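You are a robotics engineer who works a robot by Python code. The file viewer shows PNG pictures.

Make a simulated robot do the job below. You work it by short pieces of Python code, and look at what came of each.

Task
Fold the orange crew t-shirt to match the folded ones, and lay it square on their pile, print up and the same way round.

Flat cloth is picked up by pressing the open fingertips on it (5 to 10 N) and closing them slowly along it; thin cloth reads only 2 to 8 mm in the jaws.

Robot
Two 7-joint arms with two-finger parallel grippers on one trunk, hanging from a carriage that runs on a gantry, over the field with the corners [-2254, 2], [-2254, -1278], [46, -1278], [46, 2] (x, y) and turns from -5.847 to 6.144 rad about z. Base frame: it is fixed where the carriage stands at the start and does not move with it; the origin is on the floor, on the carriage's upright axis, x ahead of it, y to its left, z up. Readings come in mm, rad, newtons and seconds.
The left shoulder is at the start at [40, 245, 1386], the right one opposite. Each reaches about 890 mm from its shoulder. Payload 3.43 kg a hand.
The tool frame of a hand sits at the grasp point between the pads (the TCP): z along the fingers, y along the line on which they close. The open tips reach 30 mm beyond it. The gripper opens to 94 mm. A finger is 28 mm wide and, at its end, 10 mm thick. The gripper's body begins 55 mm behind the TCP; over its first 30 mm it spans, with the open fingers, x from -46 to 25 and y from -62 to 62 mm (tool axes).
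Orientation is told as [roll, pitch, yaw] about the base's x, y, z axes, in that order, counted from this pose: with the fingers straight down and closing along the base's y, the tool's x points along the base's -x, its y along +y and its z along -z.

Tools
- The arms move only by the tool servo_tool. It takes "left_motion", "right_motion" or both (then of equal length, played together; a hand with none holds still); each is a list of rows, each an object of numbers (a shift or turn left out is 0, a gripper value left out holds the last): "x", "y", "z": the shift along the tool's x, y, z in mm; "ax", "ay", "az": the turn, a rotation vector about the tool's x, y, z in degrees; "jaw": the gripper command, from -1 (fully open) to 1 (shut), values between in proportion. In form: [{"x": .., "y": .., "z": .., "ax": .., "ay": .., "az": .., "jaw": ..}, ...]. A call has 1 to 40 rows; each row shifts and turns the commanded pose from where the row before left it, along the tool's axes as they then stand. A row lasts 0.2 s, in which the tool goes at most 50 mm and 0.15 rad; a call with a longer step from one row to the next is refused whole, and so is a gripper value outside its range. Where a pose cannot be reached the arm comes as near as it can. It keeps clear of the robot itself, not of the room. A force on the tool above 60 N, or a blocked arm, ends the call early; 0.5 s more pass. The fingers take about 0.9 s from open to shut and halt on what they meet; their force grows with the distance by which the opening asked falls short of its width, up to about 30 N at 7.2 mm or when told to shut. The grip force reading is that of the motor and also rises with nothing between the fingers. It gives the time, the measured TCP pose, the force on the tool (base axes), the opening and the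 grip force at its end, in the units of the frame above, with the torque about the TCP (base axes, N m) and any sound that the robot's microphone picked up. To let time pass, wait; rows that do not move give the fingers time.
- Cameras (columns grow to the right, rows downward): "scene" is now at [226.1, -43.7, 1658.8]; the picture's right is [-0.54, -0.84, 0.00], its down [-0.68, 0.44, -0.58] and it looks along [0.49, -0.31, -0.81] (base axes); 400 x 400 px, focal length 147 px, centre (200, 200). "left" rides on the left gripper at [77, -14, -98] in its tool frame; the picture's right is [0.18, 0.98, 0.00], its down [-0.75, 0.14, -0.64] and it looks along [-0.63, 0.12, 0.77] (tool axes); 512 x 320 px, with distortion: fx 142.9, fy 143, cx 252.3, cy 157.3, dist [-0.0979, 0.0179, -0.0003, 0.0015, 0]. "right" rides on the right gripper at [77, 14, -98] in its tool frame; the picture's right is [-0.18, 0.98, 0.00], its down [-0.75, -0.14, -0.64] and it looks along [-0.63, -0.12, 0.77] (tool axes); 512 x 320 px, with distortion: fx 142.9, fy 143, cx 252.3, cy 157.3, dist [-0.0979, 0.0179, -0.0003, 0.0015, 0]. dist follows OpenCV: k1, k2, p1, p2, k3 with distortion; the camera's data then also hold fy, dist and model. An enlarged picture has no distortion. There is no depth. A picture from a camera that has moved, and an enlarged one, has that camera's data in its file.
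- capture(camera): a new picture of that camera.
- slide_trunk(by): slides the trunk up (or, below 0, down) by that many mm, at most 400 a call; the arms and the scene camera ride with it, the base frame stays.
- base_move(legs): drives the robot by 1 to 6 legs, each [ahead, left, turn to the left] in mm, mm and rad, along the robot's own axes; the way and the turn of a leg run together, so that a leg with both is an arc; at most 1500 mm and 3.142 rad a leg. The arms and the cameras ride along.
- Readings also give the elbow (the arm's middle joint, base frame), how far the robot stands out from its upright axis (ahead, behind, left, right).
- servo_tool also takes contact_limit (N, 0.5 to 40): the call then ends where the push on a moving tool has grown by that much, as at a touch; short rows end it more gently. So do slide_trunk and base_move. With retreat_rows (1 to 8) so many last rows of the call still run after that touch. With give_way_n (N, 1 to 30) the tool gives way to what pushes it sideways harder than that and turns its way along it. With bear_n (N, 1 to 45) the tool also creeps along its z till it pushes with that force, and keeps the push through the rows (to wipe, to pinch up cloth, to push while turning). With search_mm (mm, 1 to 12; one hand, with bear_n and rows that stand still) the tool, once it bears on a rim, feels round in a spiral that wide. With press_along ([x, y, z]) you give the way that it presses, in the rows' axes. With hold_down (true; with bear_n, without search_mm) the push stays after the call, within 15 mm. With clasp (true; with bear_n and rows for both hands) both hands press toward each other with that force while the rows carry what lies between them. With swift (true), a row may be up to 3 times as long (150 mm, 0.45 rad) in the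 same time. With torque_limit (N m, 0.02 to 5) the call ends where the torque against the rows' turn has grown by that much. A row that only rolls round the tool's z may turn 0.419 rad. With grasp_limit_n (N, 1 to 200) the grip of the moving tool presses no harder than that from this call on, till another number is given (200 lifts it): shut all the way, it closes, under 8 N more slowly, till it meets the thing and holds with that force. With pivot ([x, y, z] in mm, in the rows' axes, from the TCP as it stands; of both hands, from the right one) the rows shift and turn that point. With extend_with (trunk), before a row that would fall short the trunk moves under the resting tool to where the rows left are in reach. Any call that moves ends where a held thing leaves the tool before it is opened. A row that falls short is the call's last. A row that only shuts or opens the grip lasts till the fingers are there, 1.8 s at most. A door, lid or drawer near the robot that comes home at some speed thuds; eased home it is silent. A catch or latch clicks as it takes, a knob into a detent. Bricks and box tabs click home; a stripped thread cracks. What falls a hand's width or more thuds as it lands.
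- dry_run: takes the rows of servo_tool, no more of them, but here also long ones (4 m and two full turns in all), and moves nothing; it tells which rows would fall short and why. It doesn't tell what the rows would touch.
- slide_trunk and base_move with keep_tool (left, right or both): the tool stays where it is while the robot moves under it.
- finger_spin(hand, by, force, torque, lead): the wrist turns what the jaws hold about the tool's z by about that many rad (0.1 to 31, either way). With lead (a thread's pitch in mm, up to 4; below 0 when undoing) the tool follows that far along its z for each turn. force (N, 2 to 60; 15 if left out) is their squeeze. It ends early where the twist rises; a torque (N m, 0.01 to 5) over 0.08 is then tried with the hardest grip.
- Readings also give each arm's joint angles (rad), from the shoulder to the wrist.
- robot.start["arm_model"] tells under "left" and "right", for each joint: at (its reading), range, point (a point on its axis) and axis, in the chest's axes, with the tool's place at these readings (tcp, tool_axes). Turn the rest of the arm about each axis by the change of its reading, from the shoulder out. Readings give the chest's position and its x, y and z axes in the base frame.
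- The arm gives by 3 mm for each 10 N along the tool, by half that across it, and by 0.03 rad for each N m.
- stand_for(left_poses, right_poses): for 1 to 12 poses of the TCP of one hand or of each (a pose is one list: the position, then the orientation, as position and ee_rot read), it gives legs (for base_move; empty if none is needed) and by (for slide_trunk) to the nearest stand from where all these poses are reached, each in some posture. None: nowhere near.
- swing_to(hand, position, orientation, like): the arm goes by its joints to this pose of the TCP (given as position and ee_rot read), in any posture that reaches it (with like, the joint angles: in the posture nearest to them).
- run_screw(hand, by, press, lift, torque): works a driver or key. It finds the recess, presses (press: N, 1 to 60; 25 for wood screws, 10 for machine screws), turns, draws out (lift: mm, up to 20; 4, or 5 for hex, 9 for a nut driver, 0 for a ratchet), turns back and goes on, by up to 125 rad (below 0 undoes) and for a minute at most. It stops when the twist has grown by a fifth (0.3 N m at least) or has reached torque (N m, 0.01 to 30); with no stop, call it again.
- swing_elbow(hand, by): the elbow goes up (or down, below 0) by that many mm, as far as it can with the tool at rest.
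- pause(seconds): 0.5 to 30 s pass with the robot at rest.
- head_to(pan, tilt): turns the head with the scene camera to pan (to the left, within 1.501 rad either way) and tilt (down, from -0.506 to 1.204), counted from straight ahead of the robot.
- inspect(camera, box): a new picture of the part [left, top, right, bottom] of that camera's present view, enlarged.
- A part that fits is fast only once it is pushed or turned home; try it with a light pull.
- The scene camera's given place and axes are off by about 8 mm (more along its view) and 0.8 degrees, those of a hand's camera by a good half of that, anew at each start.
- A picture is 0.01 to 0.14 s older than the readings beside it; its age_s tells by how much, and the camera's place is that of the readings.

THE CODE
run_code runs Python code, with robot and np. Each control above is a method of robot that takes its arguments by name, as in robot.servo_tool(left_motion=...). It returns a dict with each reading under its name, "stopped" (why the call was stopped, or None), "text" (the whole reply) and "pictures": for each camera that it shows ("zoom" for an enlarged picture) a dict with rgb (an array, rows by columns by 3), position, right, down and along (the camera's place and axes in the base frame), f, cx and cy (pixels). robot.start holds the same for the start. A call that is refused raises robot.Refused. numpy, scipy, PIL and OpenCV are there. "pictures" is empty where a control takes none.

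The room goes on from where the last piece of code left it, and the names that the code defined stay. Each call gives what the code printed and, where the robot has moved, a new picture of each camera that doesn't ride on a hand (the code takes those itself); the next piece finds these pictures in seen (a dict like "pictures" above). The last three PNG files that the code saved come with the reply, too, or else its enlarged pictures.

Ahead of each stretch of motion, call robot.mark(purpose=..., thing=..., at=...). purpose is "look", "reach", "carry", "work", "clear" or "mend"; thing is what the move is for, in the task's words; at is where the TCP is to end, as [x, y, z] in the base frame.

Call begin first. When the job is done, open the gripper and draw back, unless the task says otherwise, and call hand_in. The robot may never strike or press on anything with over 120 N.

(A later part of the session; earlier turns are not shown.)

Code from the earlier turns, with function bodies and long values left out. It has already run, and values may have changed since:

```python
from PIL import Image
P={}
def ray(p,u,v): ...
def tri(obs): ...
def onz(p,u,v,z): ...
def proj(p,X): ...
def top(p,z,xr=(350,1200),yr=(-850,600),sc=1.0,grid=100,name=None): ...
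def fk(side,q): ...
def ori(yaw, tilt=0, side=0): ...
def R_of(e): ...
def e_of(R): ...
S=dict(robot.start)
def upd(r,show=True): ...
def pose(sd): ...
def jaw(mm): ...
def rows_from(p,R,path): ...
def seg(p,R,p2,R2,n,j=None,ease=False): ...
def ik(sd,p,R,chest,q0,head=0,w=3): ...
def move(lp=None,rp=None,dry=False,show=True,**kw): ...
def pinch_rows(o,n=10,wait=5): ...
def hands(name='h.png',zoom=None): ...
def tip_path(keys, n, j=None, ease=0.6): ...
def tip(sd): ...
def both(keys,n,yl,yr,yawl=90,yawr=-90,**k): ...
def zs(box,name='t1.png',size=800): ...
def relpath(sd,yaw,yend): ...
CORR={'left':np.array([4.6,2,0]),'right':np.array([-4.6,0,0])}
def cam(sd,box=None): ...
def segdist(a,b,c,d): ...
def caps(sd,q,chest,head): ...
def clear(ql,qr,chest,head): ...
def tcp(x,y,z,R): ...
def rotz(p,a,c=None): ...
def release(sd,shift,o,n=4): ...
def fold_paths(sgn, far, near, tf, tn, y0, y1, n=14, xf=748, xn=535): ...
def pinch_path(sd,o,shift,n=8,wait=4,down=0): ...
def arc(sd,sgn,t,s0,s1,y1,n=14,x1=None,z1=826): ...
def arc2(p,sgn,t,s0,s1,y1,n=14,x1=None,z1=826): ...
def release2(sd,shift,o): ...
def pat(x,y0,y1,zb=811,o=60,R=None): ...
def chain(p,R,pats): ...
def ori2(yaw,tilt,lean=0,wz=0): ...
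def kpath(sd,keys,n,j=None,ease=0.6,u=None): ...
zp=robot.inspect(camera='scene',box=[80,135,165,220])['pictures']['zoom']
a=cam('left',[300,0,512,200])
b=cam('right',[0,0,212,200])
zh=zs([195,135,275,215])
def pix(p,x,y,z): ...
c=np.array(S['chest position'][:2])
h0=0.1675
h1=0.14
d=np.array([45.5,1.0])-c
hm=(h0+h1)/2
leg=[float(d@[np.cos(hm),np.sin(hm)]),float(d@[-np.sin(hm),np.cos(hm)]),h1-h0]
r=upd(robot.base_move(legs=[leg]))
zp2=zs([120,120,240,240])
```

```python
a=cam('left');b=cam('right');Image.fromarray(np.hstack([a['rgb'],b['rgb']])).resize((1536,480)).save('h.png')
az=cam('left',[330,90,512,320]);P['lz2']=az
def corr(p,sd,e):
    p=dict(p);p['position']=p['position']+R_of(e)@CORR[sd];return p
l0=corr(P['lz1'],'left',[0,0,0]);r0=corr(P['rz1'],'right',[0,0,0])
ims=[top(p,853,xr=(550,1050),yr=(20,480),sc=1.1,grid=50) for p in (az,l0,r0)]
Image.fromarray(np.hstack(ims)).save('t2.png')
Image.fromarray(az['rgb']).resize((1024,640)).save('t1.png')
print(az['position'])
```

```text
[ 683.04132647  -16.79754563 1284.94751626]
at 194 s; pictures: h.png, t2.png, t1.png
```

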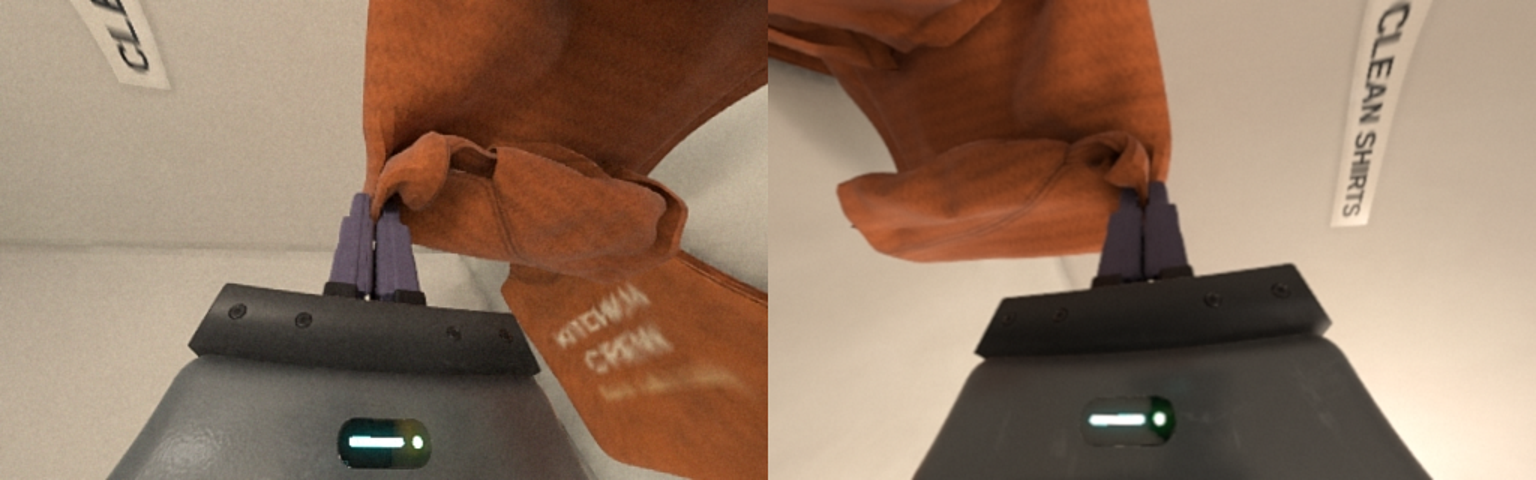

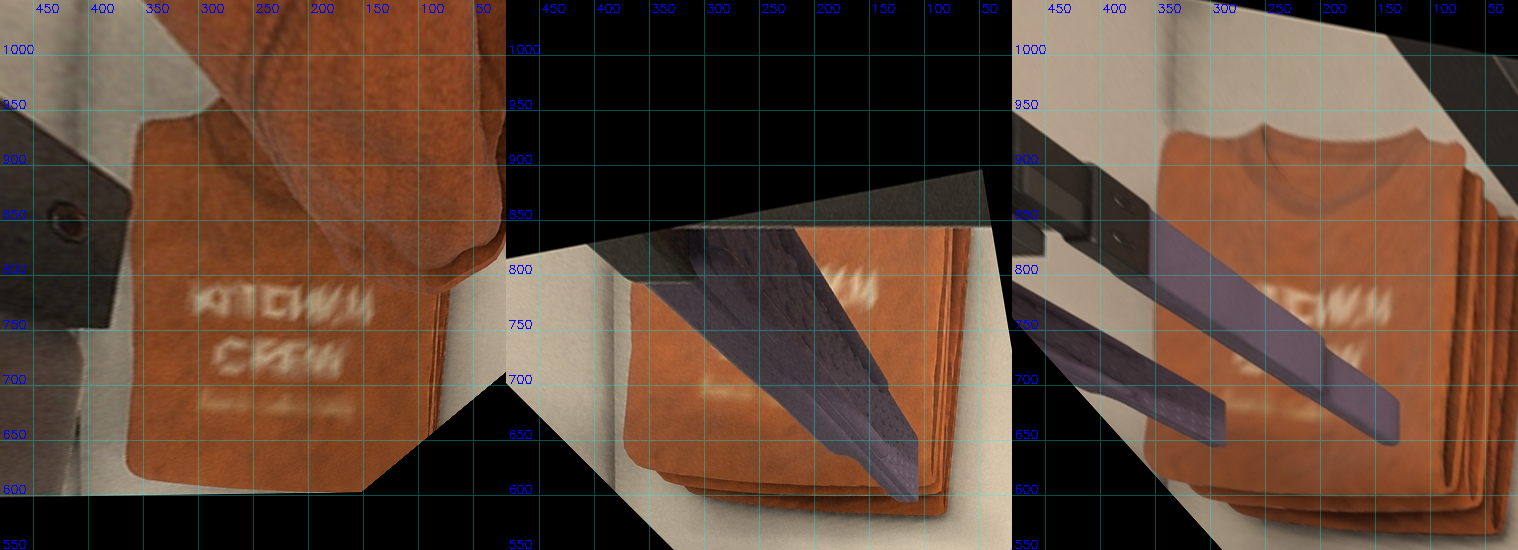

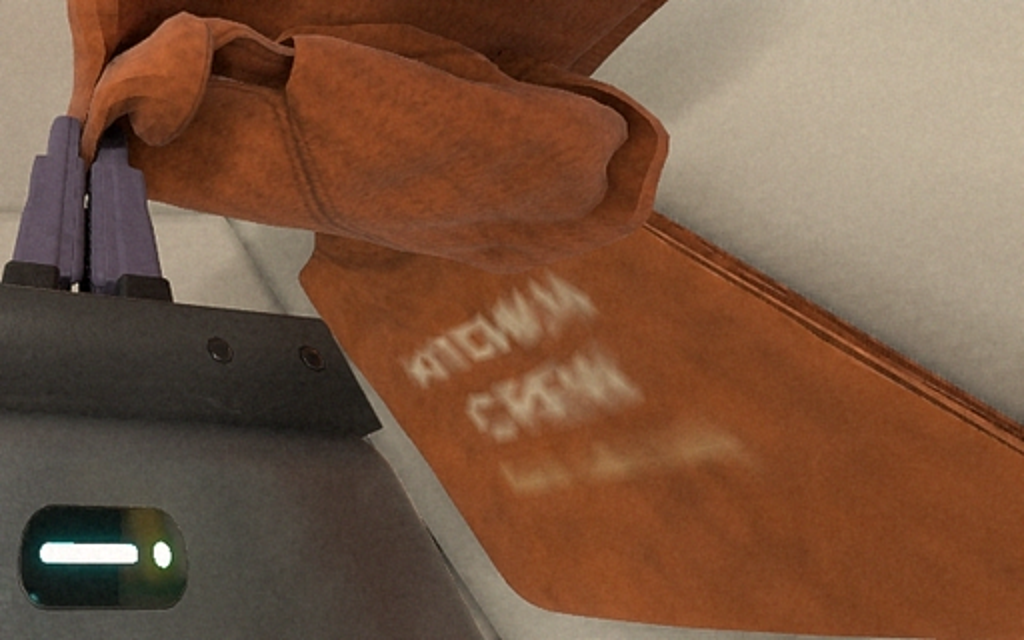

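```python
robot.mark(purpose='carry',thing='folded orange crew t-shirt to the pile',at=[930,327,1200])
X=957
lp=kpath('left',[([900,255,1245],ori2(90,85,3,-2)),([X+3.5,329,1200],ori2(90,88,7,-2))],15,u=[0,200,300])
rp=kpath('right',[([895,55,1245],ori2(-90,85,20,-2)),([X-3.5,129,1200],ori2(-90,88,24,-2))],15,u=[0,200,300])
if 'every' in move(lp,rp,dry=True): move(lp,rp)
a=cam('left');b=cam('right');Image.fromarray(np.hstack([a['rgb'],b['rgb']])).resize((1536,480)).save('h.png')
z=zs([100,90,240,230])
```

```text
every row is in reach
stopped None t 197.3
  left [930.7, 326.7, 1200.3] [-1.536, -0.003, 1.655] F [-2.7, -0.3, -1.4] open 6.4 grip 11.9 elb [384.0, 281.0, 1156.0] q [1.306, -0.016, -0.091, 0.496, -0.019, -0.262, 1.655]
  right [925.1, 117.4, 1200.9] [1.539, 0.017, -1.189] F [0.5, 1.4, -1.6] open 6.4 grip 12.7 elb [424.0, -106.0, 1156.0] q [1.295, -0.272, -0.15, 0.494, 0.058, -0.262, 1.648]
  base [46.4, -8.2, 0.139] chest [45.6, -7.2, 1214.2]
at 198 s; pictures: scene, h.png, t1.png
```

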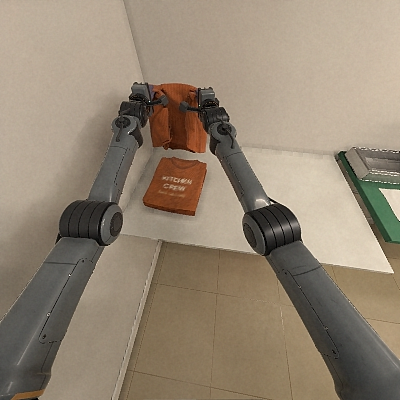

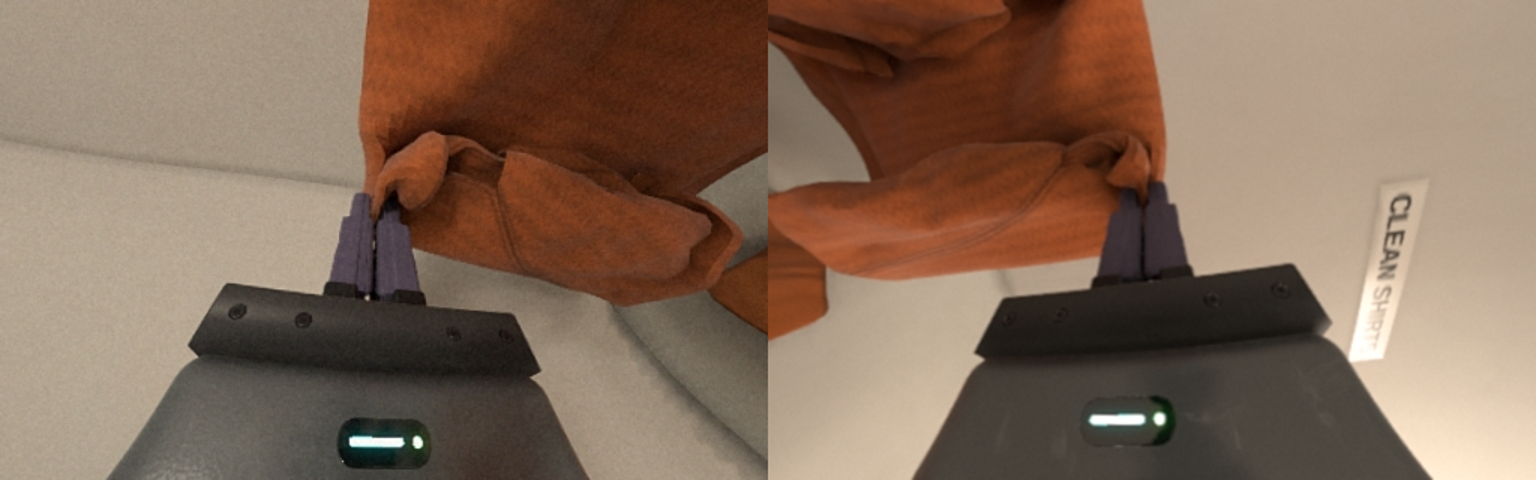

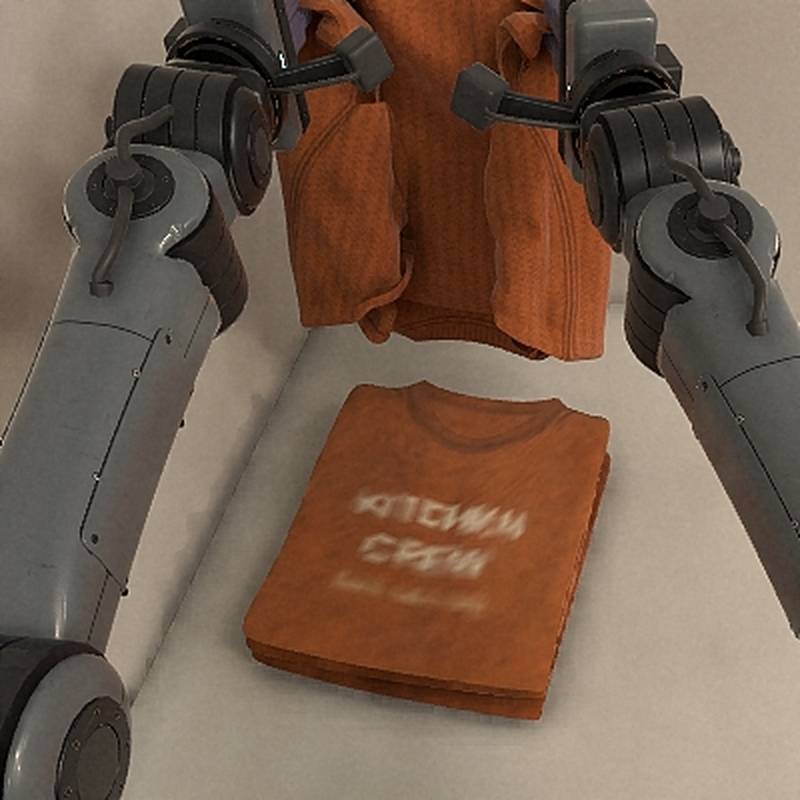

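```python
for zz in (860,880,900,920,940):
    print(zz,[onz(z,u/2,v/2,zz).round().tolist()[:2] for u,v in[(303,325),(378,342),(400,335),(460,341),(528,358),(602,357)]])
print('pile',[onz(z,u/2,v/2,845).round().tolist()[:2] for u,v in[(358,383),(425,380),(558,398),(608,420),(245,635),(545,692)]])
b2=cam('right',[0,0,170,220]);a2=cam('left',[340,0,512,220])
Image.fromarray(np.hstack([a2['rgb'],b2['rgb']])).resize((1536,480)).save('h.png')
z2=zs([140,120,210,190])
```

```text
860 [[1042.0, 443.0], [1025.0, 350.0], [1040.0, 328.0], [1039.0, 258.0], [1022.0, 177.0], [1035.0, 96.0]]
880 [[1018.0, 430.0], [1001.0, 339.0], [1016.0, 318.0], [1015.0, 251.0], [998.0, 172.0], [1010.0, 94.0]]
900 [[993.0, 416.0], [977.0, 329.0], [991.0, 309.0], [991.0, 243.0], [974.0, 168.0], [986.0, 91.0]]
920 [[969.0, 403.0], [953.0, 319.0], [967.0, 299.0], [966.0, 236.0], [950.0, 163.0], [962.0, 89.0]]
940 [[944.0, 389.0], [929.0, 308.0], [942.0, 289.0], [942.0, 228.0], [926.0, 158.0], [938.0, 87.0]]
pile [[972.0, 362.0], [987.0, 289.0], [979.0, 137.0], [953.0, 79.0], [636.0, 372.0], [616.0, 95.0]]
at 199 s; pictures: h.png, t1.png
```

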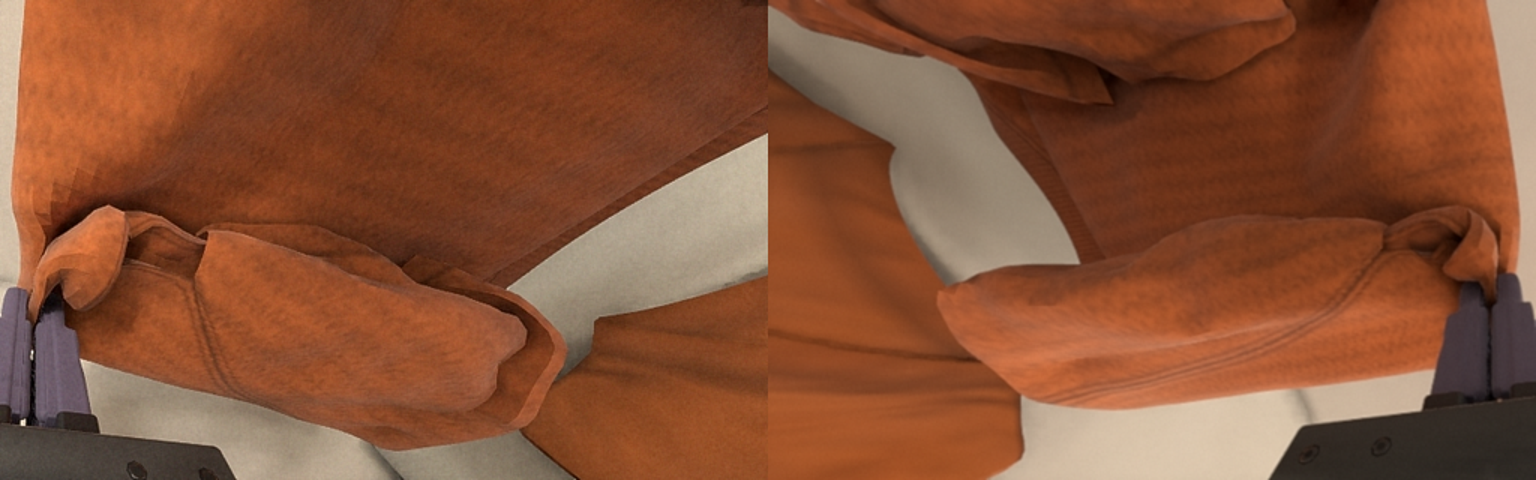

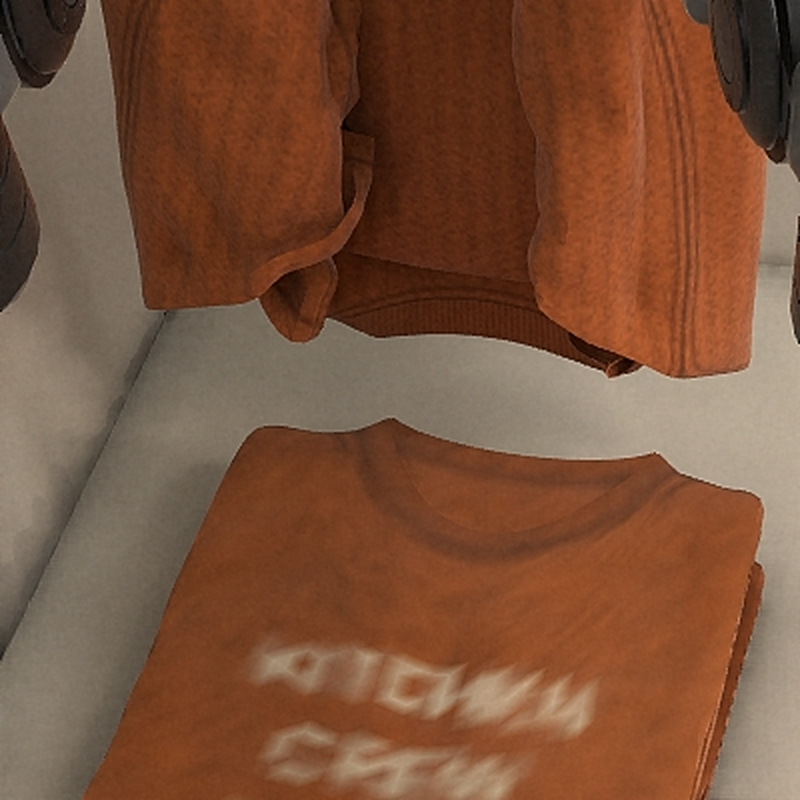

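```python
robot.mark(purpose='carry',thing='lay the folded orange crew t-shirt on the pile',at=[765,320,1008])
K=[(957,211,1180,88),(948,211,1157,87),(915,212,1122,85),(850,216,1060,80),(790,220,1000,75)]
u=[0,35,65,115,205,290]
lp=kpath('left',[([x+3.5,y+100,z],ori2(90,t,6,-2)) for x,y,z,t in K],18,u=u)
rp=kpath('right',[([x-3.5,y-100,z],ori2(-90,t,23,-2)) for x,y,z,t in K],18,u=u)
if 'every' in move(lp,rp,dry=True): move(lp,rp)
a=cam('left');b=cam('right');Image.fromarray(np.hstack([a['rgb'],b['rgb']])).resize((1536,480)).save('h.png')
z=zs([110,110,230,230])
```

```text
every row is in reach
stopped None t 203.0
  left [764.8, 316.5, 1008.5] [-1.314, -0.031, 1.642] F [0.0, 1.3, -0.8] open 6.2 grip 12.4 elb [240.0, 291.0, 935.0] q [0.517, 0.077, -0.108, 1.492, -0.044, -0.684, 1.681]
  right [760.1, 108.7, 1006.8] [1.328, 0.098, -1.215] F [-0.1, -0.8, 0.8] open 6.4 grip 12.6 elb [296.0, -140.0, 943.0] q [0.524, -0.201, -0.412, 1.408, 0.244, -0.635, 1.618]
  base [46.4, -8.2, 0.139] chest [45.8, -7.1, 1214.0]
at 204 s; pictures: scene, h.png, t1.png
```

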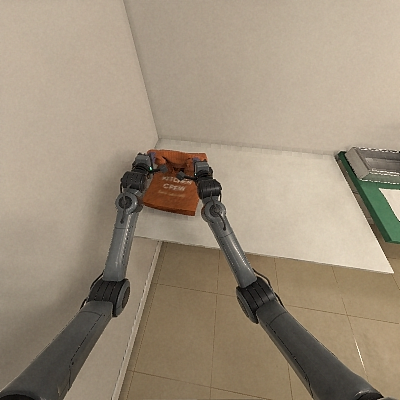

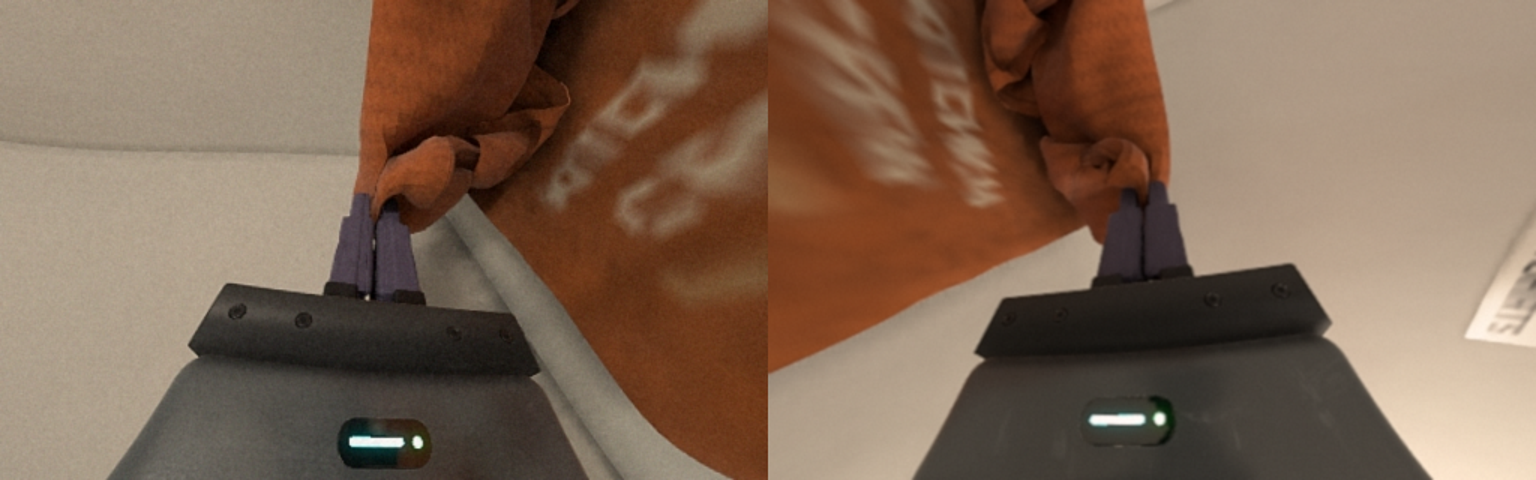

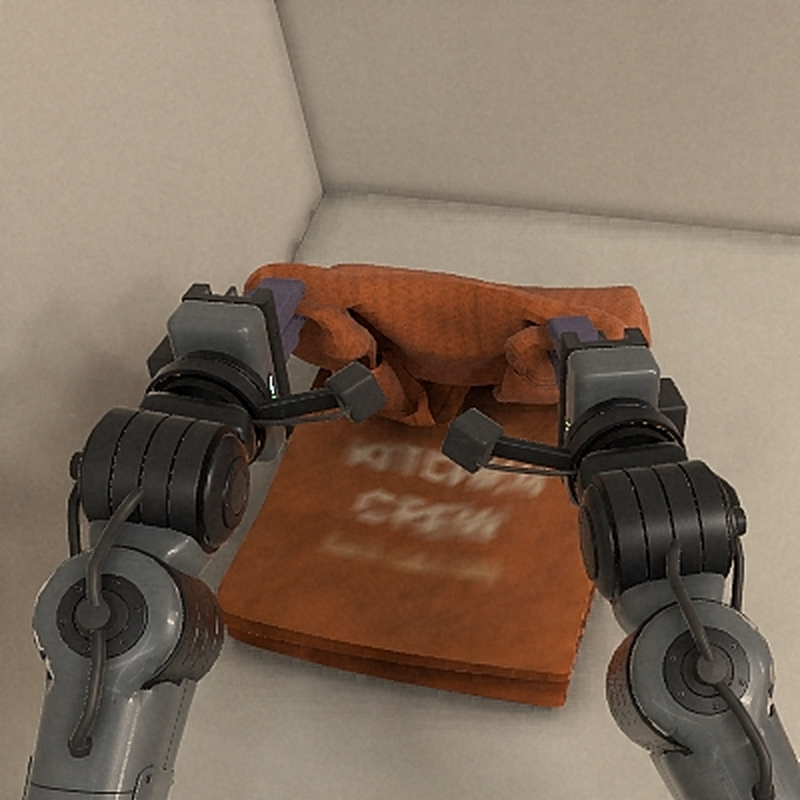

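```python
z=zs([140,135,215,210])
a2=cam('left',[220,0,440,160]);b2=cam('right',[80,0,300,170])
Image.fromarray(np.hstack([a2['rgb'],b2['rgb']])).resize((1536,480)).save('h.png')
top(z,845,xr=(700,1200),yr=(0,480),sc=1.6,grid=50,name='t2.png');
```

```text
at 208 s; pictures: t1.png, h.png, t2.png
```

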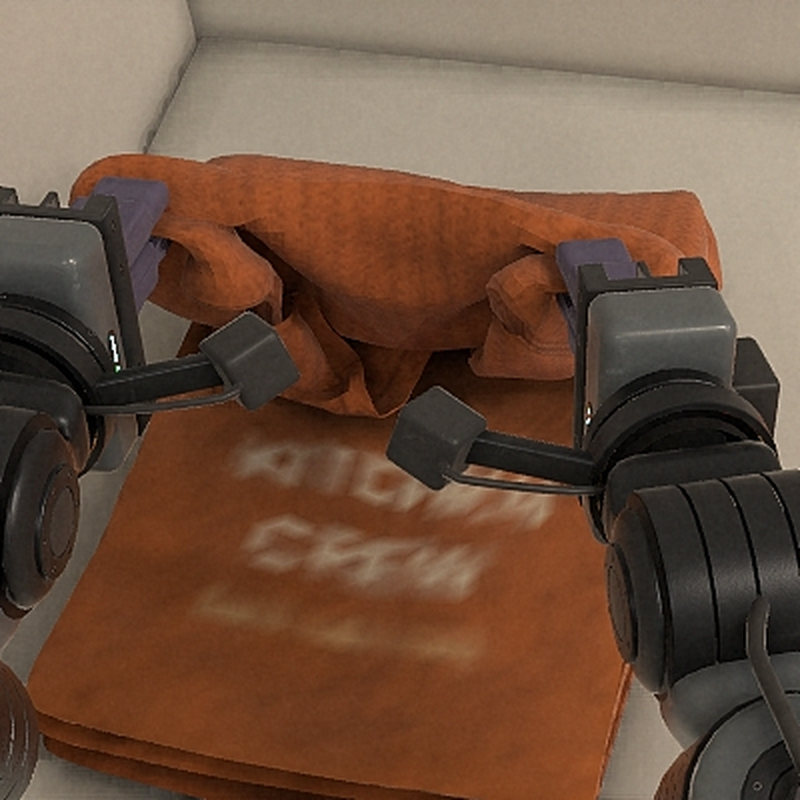

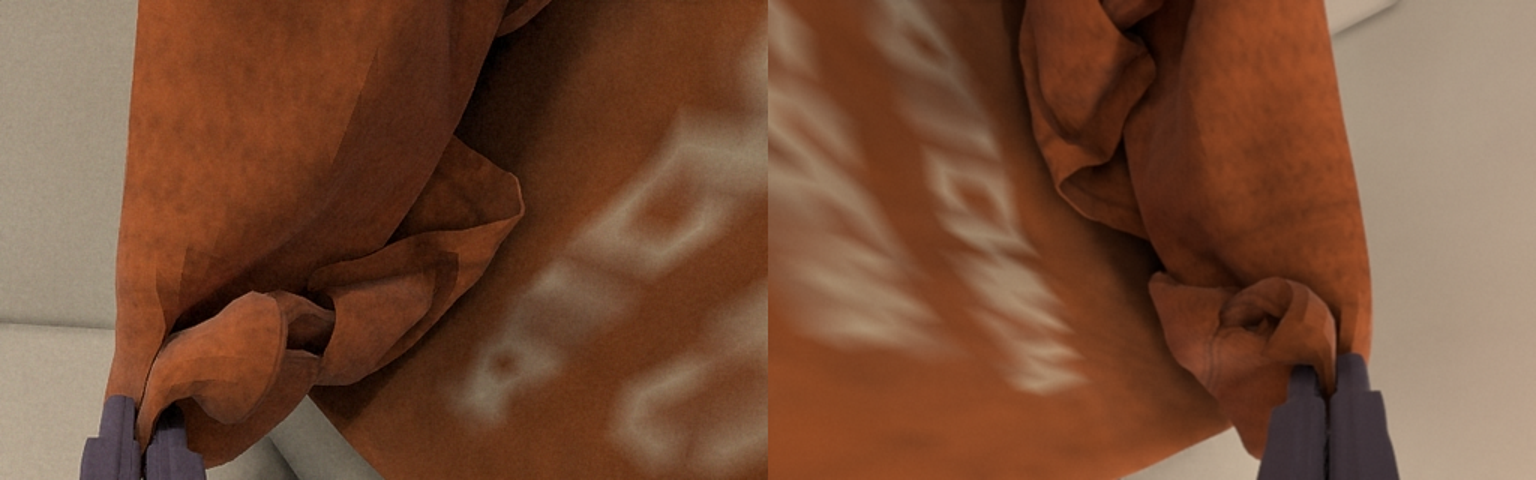

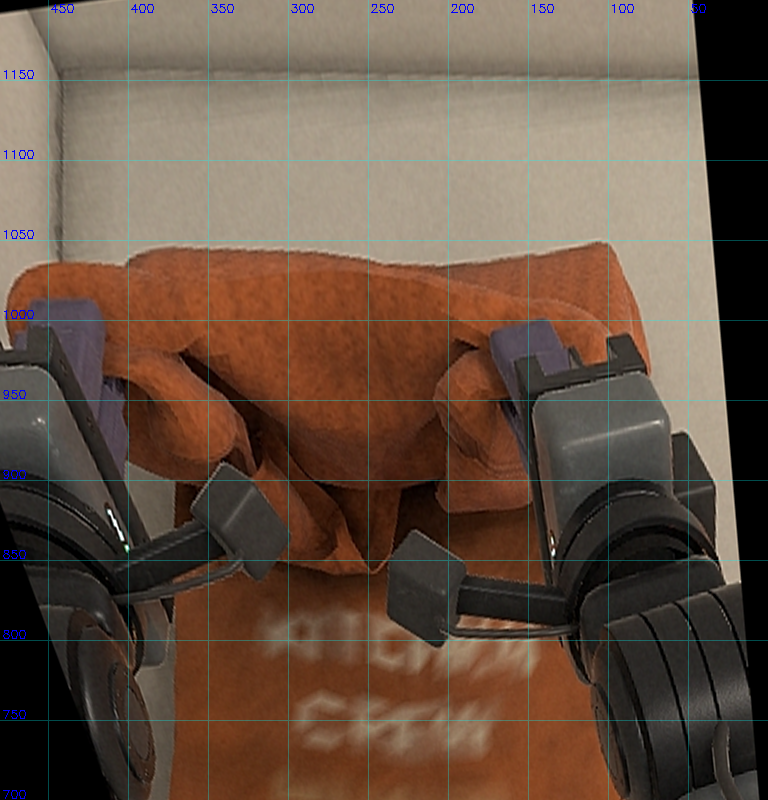

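```python
robot.mark(purpose='carry',thing='lay the folded orange crew t-shirt on the pile',at=[645,330,905])
K=[(730,226,942,70),(672,231,893,66)]
u=[0,83,160]
lp=kpath('left',[([x+3.5,y+100,z],ori2(90,t,4,-2)) for x,y,z,t in K],10,u=u)
rp=kpath('right',[([x-3.5,y-100,z],ori2(-90,t,21,-2)) for x,y,z,t in K],10,u=u)
if 'every' in move(lp,rp,dry=True): move(lp,rp)
a=cam('left');b=cam('right');Image.fromarray(np.hstack([a['rgb'],b['rgb']])).resize((1536,480)).save('h.png')
z=zs([130,135,220,225])
top(z,875,xr=(560,1100),yr=(0,480),sc=1.6,grid=50,name='t2.png');
```

```text
every row is in reach
stopped None t 210.5
  left [647.6, 330.3, 905.7] [-1.152, -0.023, 1.597] F [0.4, 0.3, -0.9] open 6.2 grip 11.6 elb [127.0, 297.0, 887.0] q [0.155, 0.127, 0.005, 1.778, -0.232, -0.756, 1.77]
  right [643.1, 121.1, 904.4] [1.178, 0.147, -1.269] F [0.8, -0.5, -1.6] open 6.4 grip 12.4 elb [213.0, -163.0, 896.9] q [0.243, -0.148, -0.648, 1.6, 0.511, -0.679, 1.597]
  base [46.4, -8.2, 0.139] chest [45.9, -7.3, 1214.0]
at 211 s; pictures: scene, h.png, t1.png, t2.png
```

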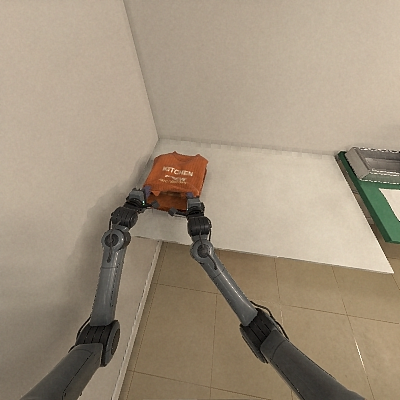

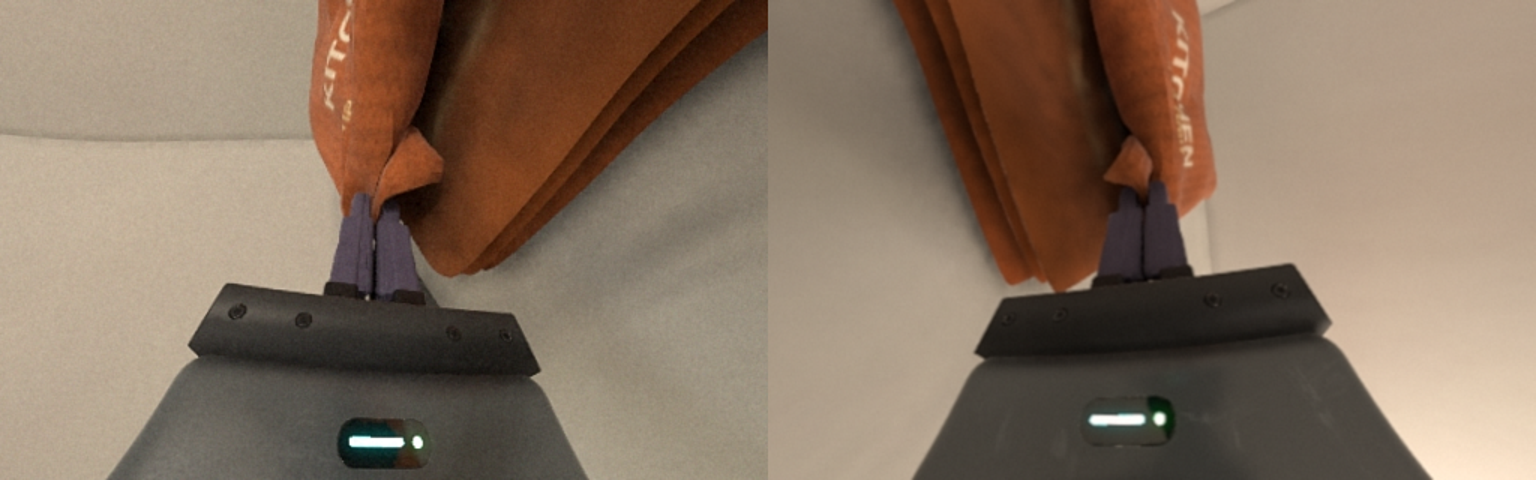

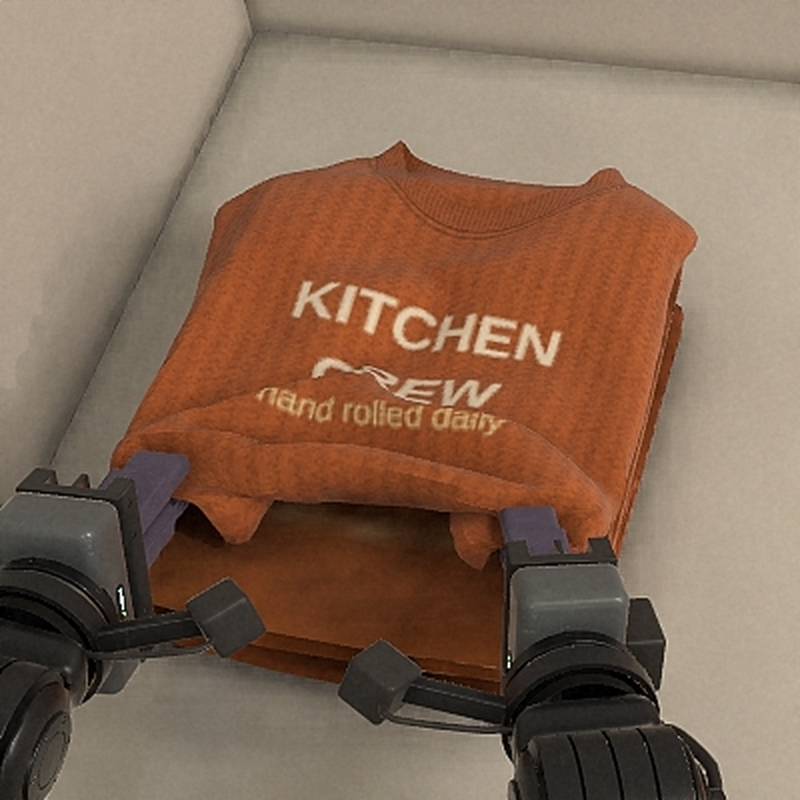

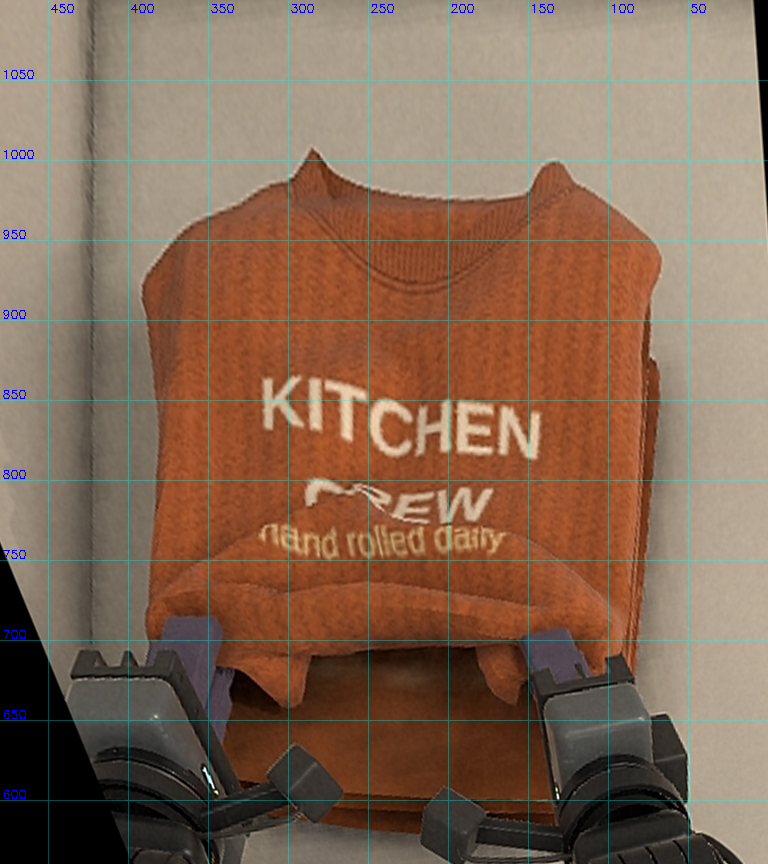

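```python
robot.mark(purpose='carry',thing='lay the folded orange crew t-shirt on the pile',at=[615,330,885])
K=[(655,231,882,65),(638,231,872,64)]
u=[0,20,40]
lp=kpath('left',[([x+3.5,y+101,z],ori2(90,t,2,-2)) for x,y,z,t in K],6,u=u)
rp=kpath('right',[([x-3.5,y-101,z],ori2(-90,t,19,-2)) for x,y,z,t in K],6,u=u)
if 'every' in move(lp,rp,dry=True): move(lp,rp)
a=cam('left');b=cam('right');Image.fromarray(np.hstack([a['rgb'],b['rgb']])).resize((1536,480)).save('h.png')
z=zs([130,135,220,225])
top(z,875,xr=(560,1100),yr=(0,480),sc=1.6,grid=50,name='t2.png');
```

```text
every row is in reach
stopped None t 213.3
  left [614.2, 331.9, 884.4] [-1.119, -0.017, 1.567] F [0.9, 1.3, -3.5] open 6.2 grip 12.2 elb [96.0, 296.0, 881.0] q [0.061, 0.134, 0.056, 1.845, -0.325, -0.752, 1.81]
  right [608.8, 121.2, 884.9] [1.14, 0.141, -1.307] F [1.6, 0.4, 1.3] open 6.4 grip 13.1 elb [192.0, -165.9, 891.0] q [0.182, -0.143, -0.726, 1.641, 0.649, -0.682, 1.543]
  base [46.4, -8.2, 0.139] chest [46.1, -7.2, 1213.4]
at 214 s; pictures: scene, h.png, t1.png, t2.png
```

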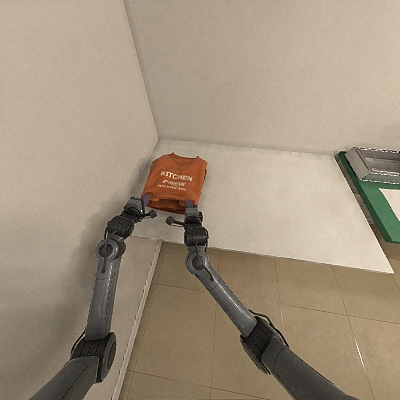

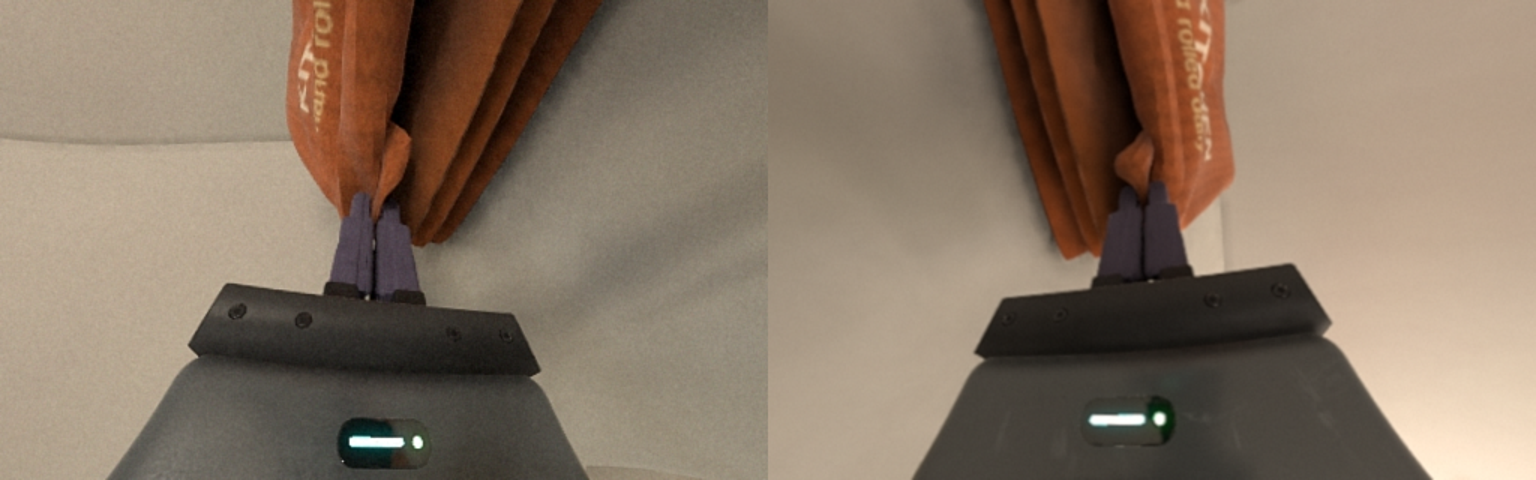

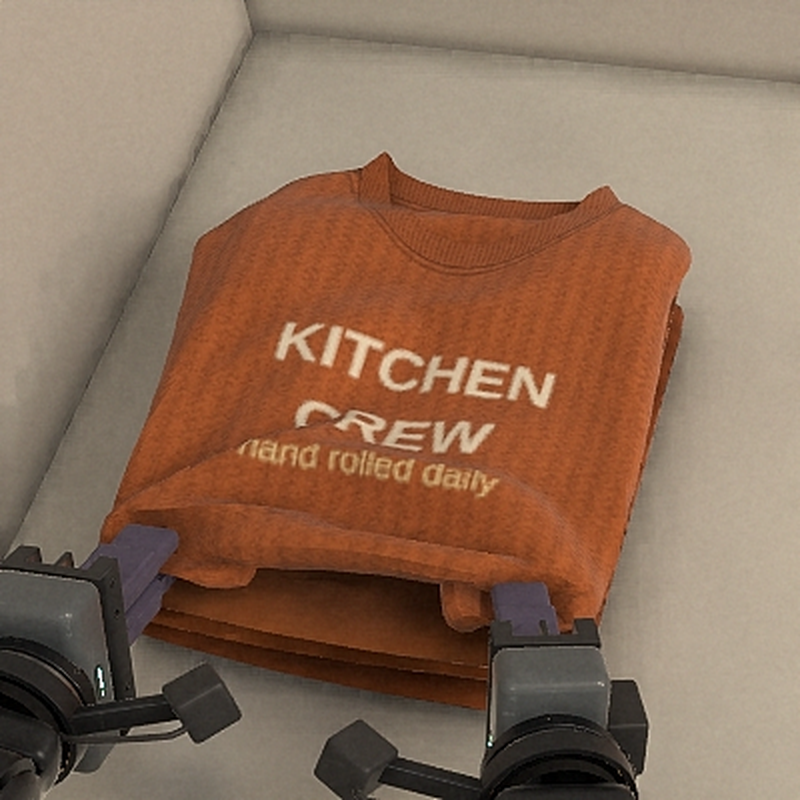

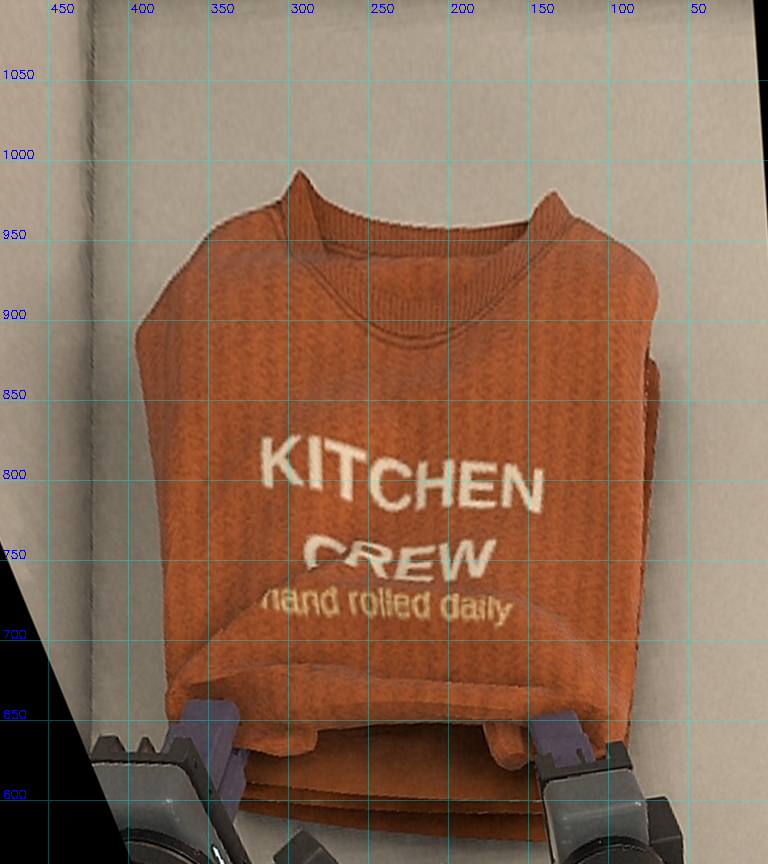

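```python
a2=cam('left',[160,0,330,170]);b2=cam('right',[180,0,350,170])
Image.fromarray(np.hstack([a2['rgb'],b2['rgb']])).resize((1536,480)).save('h.png')
print(tri([(z,278/2,355/2),(a,307/1.5,108/1.5)]),tri([(z,549/2,406/2),(b,(1205-768)/1.5,158/1.5)]),tri([(z,240/2,452/2),(a,318/1.5,128/1.5)]))
print(a['position'],b['position'],z['position'])
```

```text
(array([783.3, 301.6, 891.8]), [3.7, 3.7]) (array([778.9, 138.7, 877.1]), [0.7, 0.7]) (array([703.9, 299.9, 898.3]), [3.3, 3.3])
[531.30949722 250.43459953 937.82273514] [513.18753487 161.60319895 948.453547  ] [ 279.    25.4 1482.4]
at 214 s; pictures: h.png
```

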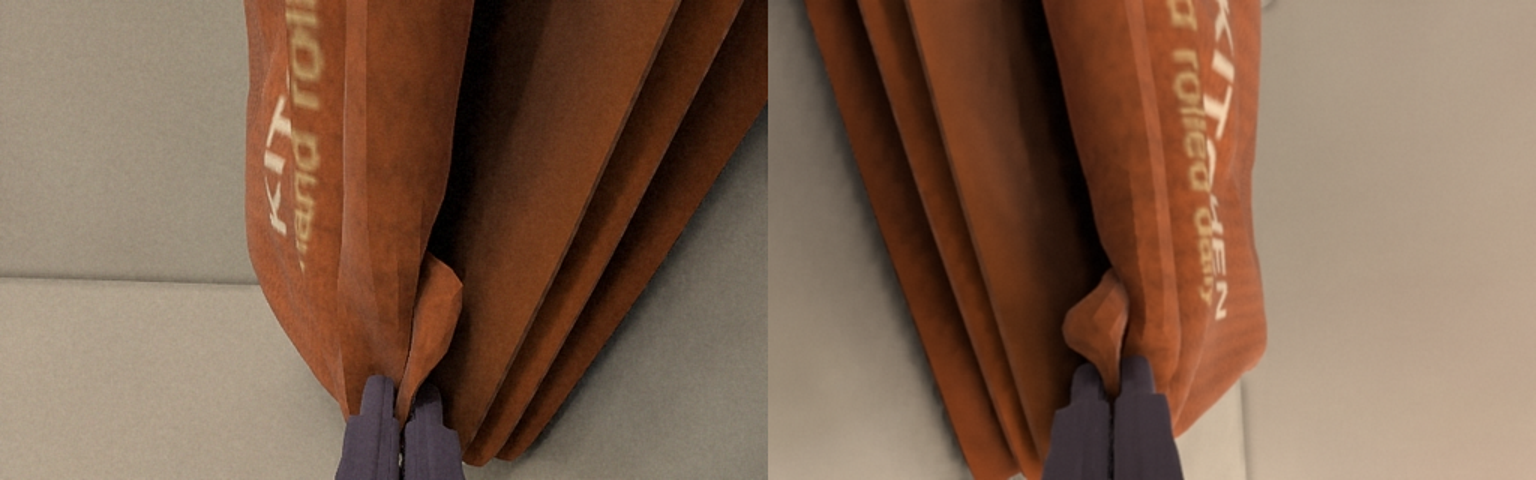

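```python
robot.mark(purpose='clear',thing='folded orange crew t-shirt on the pile',at=[545,335,950])
def rel3(sd,yaw,lean,dy):
    p,R=pose(sd);o=[(p+[0,0,1],R,jaw(16)),(p+[0,0,3],R,jaw(24)),(p+[0,0,5],R,jaw(26)),(p+[-3,0,6],R,jaw(26))]
    for dx,dz in[(-14,7),(-30,9),(-48,13),(-62,26)]: o.append((p+[dx,0,dz],R,jaw(26)))
    o+=seg(o[-1][0],R,p+[-62,dy,75],ori2(yaw,52,lean),3,jaw(26))
    return o
lp=rel3('left',90,0,0);rp=rel3('right',-90,19,-20)
if 'every' in move(lp,rp,dry=True): move(lp,rp)
a=cam('left');b=cam('right');Image.fromarray(np.hstack([a['rgb'],b['rgb']])).resize((1536,480)).save('h.png')
z=zs([130,135,220,225])
top(z,880,xr=(560,1100),yr=(0,480),sc=1.6,grid=50,name='t2.png');
```

```text
every row is in reach
stopped None t 221.9
  left [554.6, 330.9, 960.9] [-0.906, 0.002, 1.571] F [0.2, 1.7, -0.7] open 26.4 grip 0.0 elb [162.0, 266.0, 892.0] q [0.253, -0.009, 0.368, 2.072, -1.33, -1.243, 2.491]
  right [548.7, 99.6, 960.3] [0.934, 0.208, -1.305] F [1.7, -1.4, -0.6] open 26.2 grip 0.2 elb [219.0, -161.0, 899.0] q [0.276, -0.136, -0.86, 1.937, 1.173, -1.15, 1.154]
  base [46.4, -8.2, 0.139] chest [46.1, -7.3, 1213.3]
at 222 s; pictures: scene, h.png, t1.png, t2.png
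```

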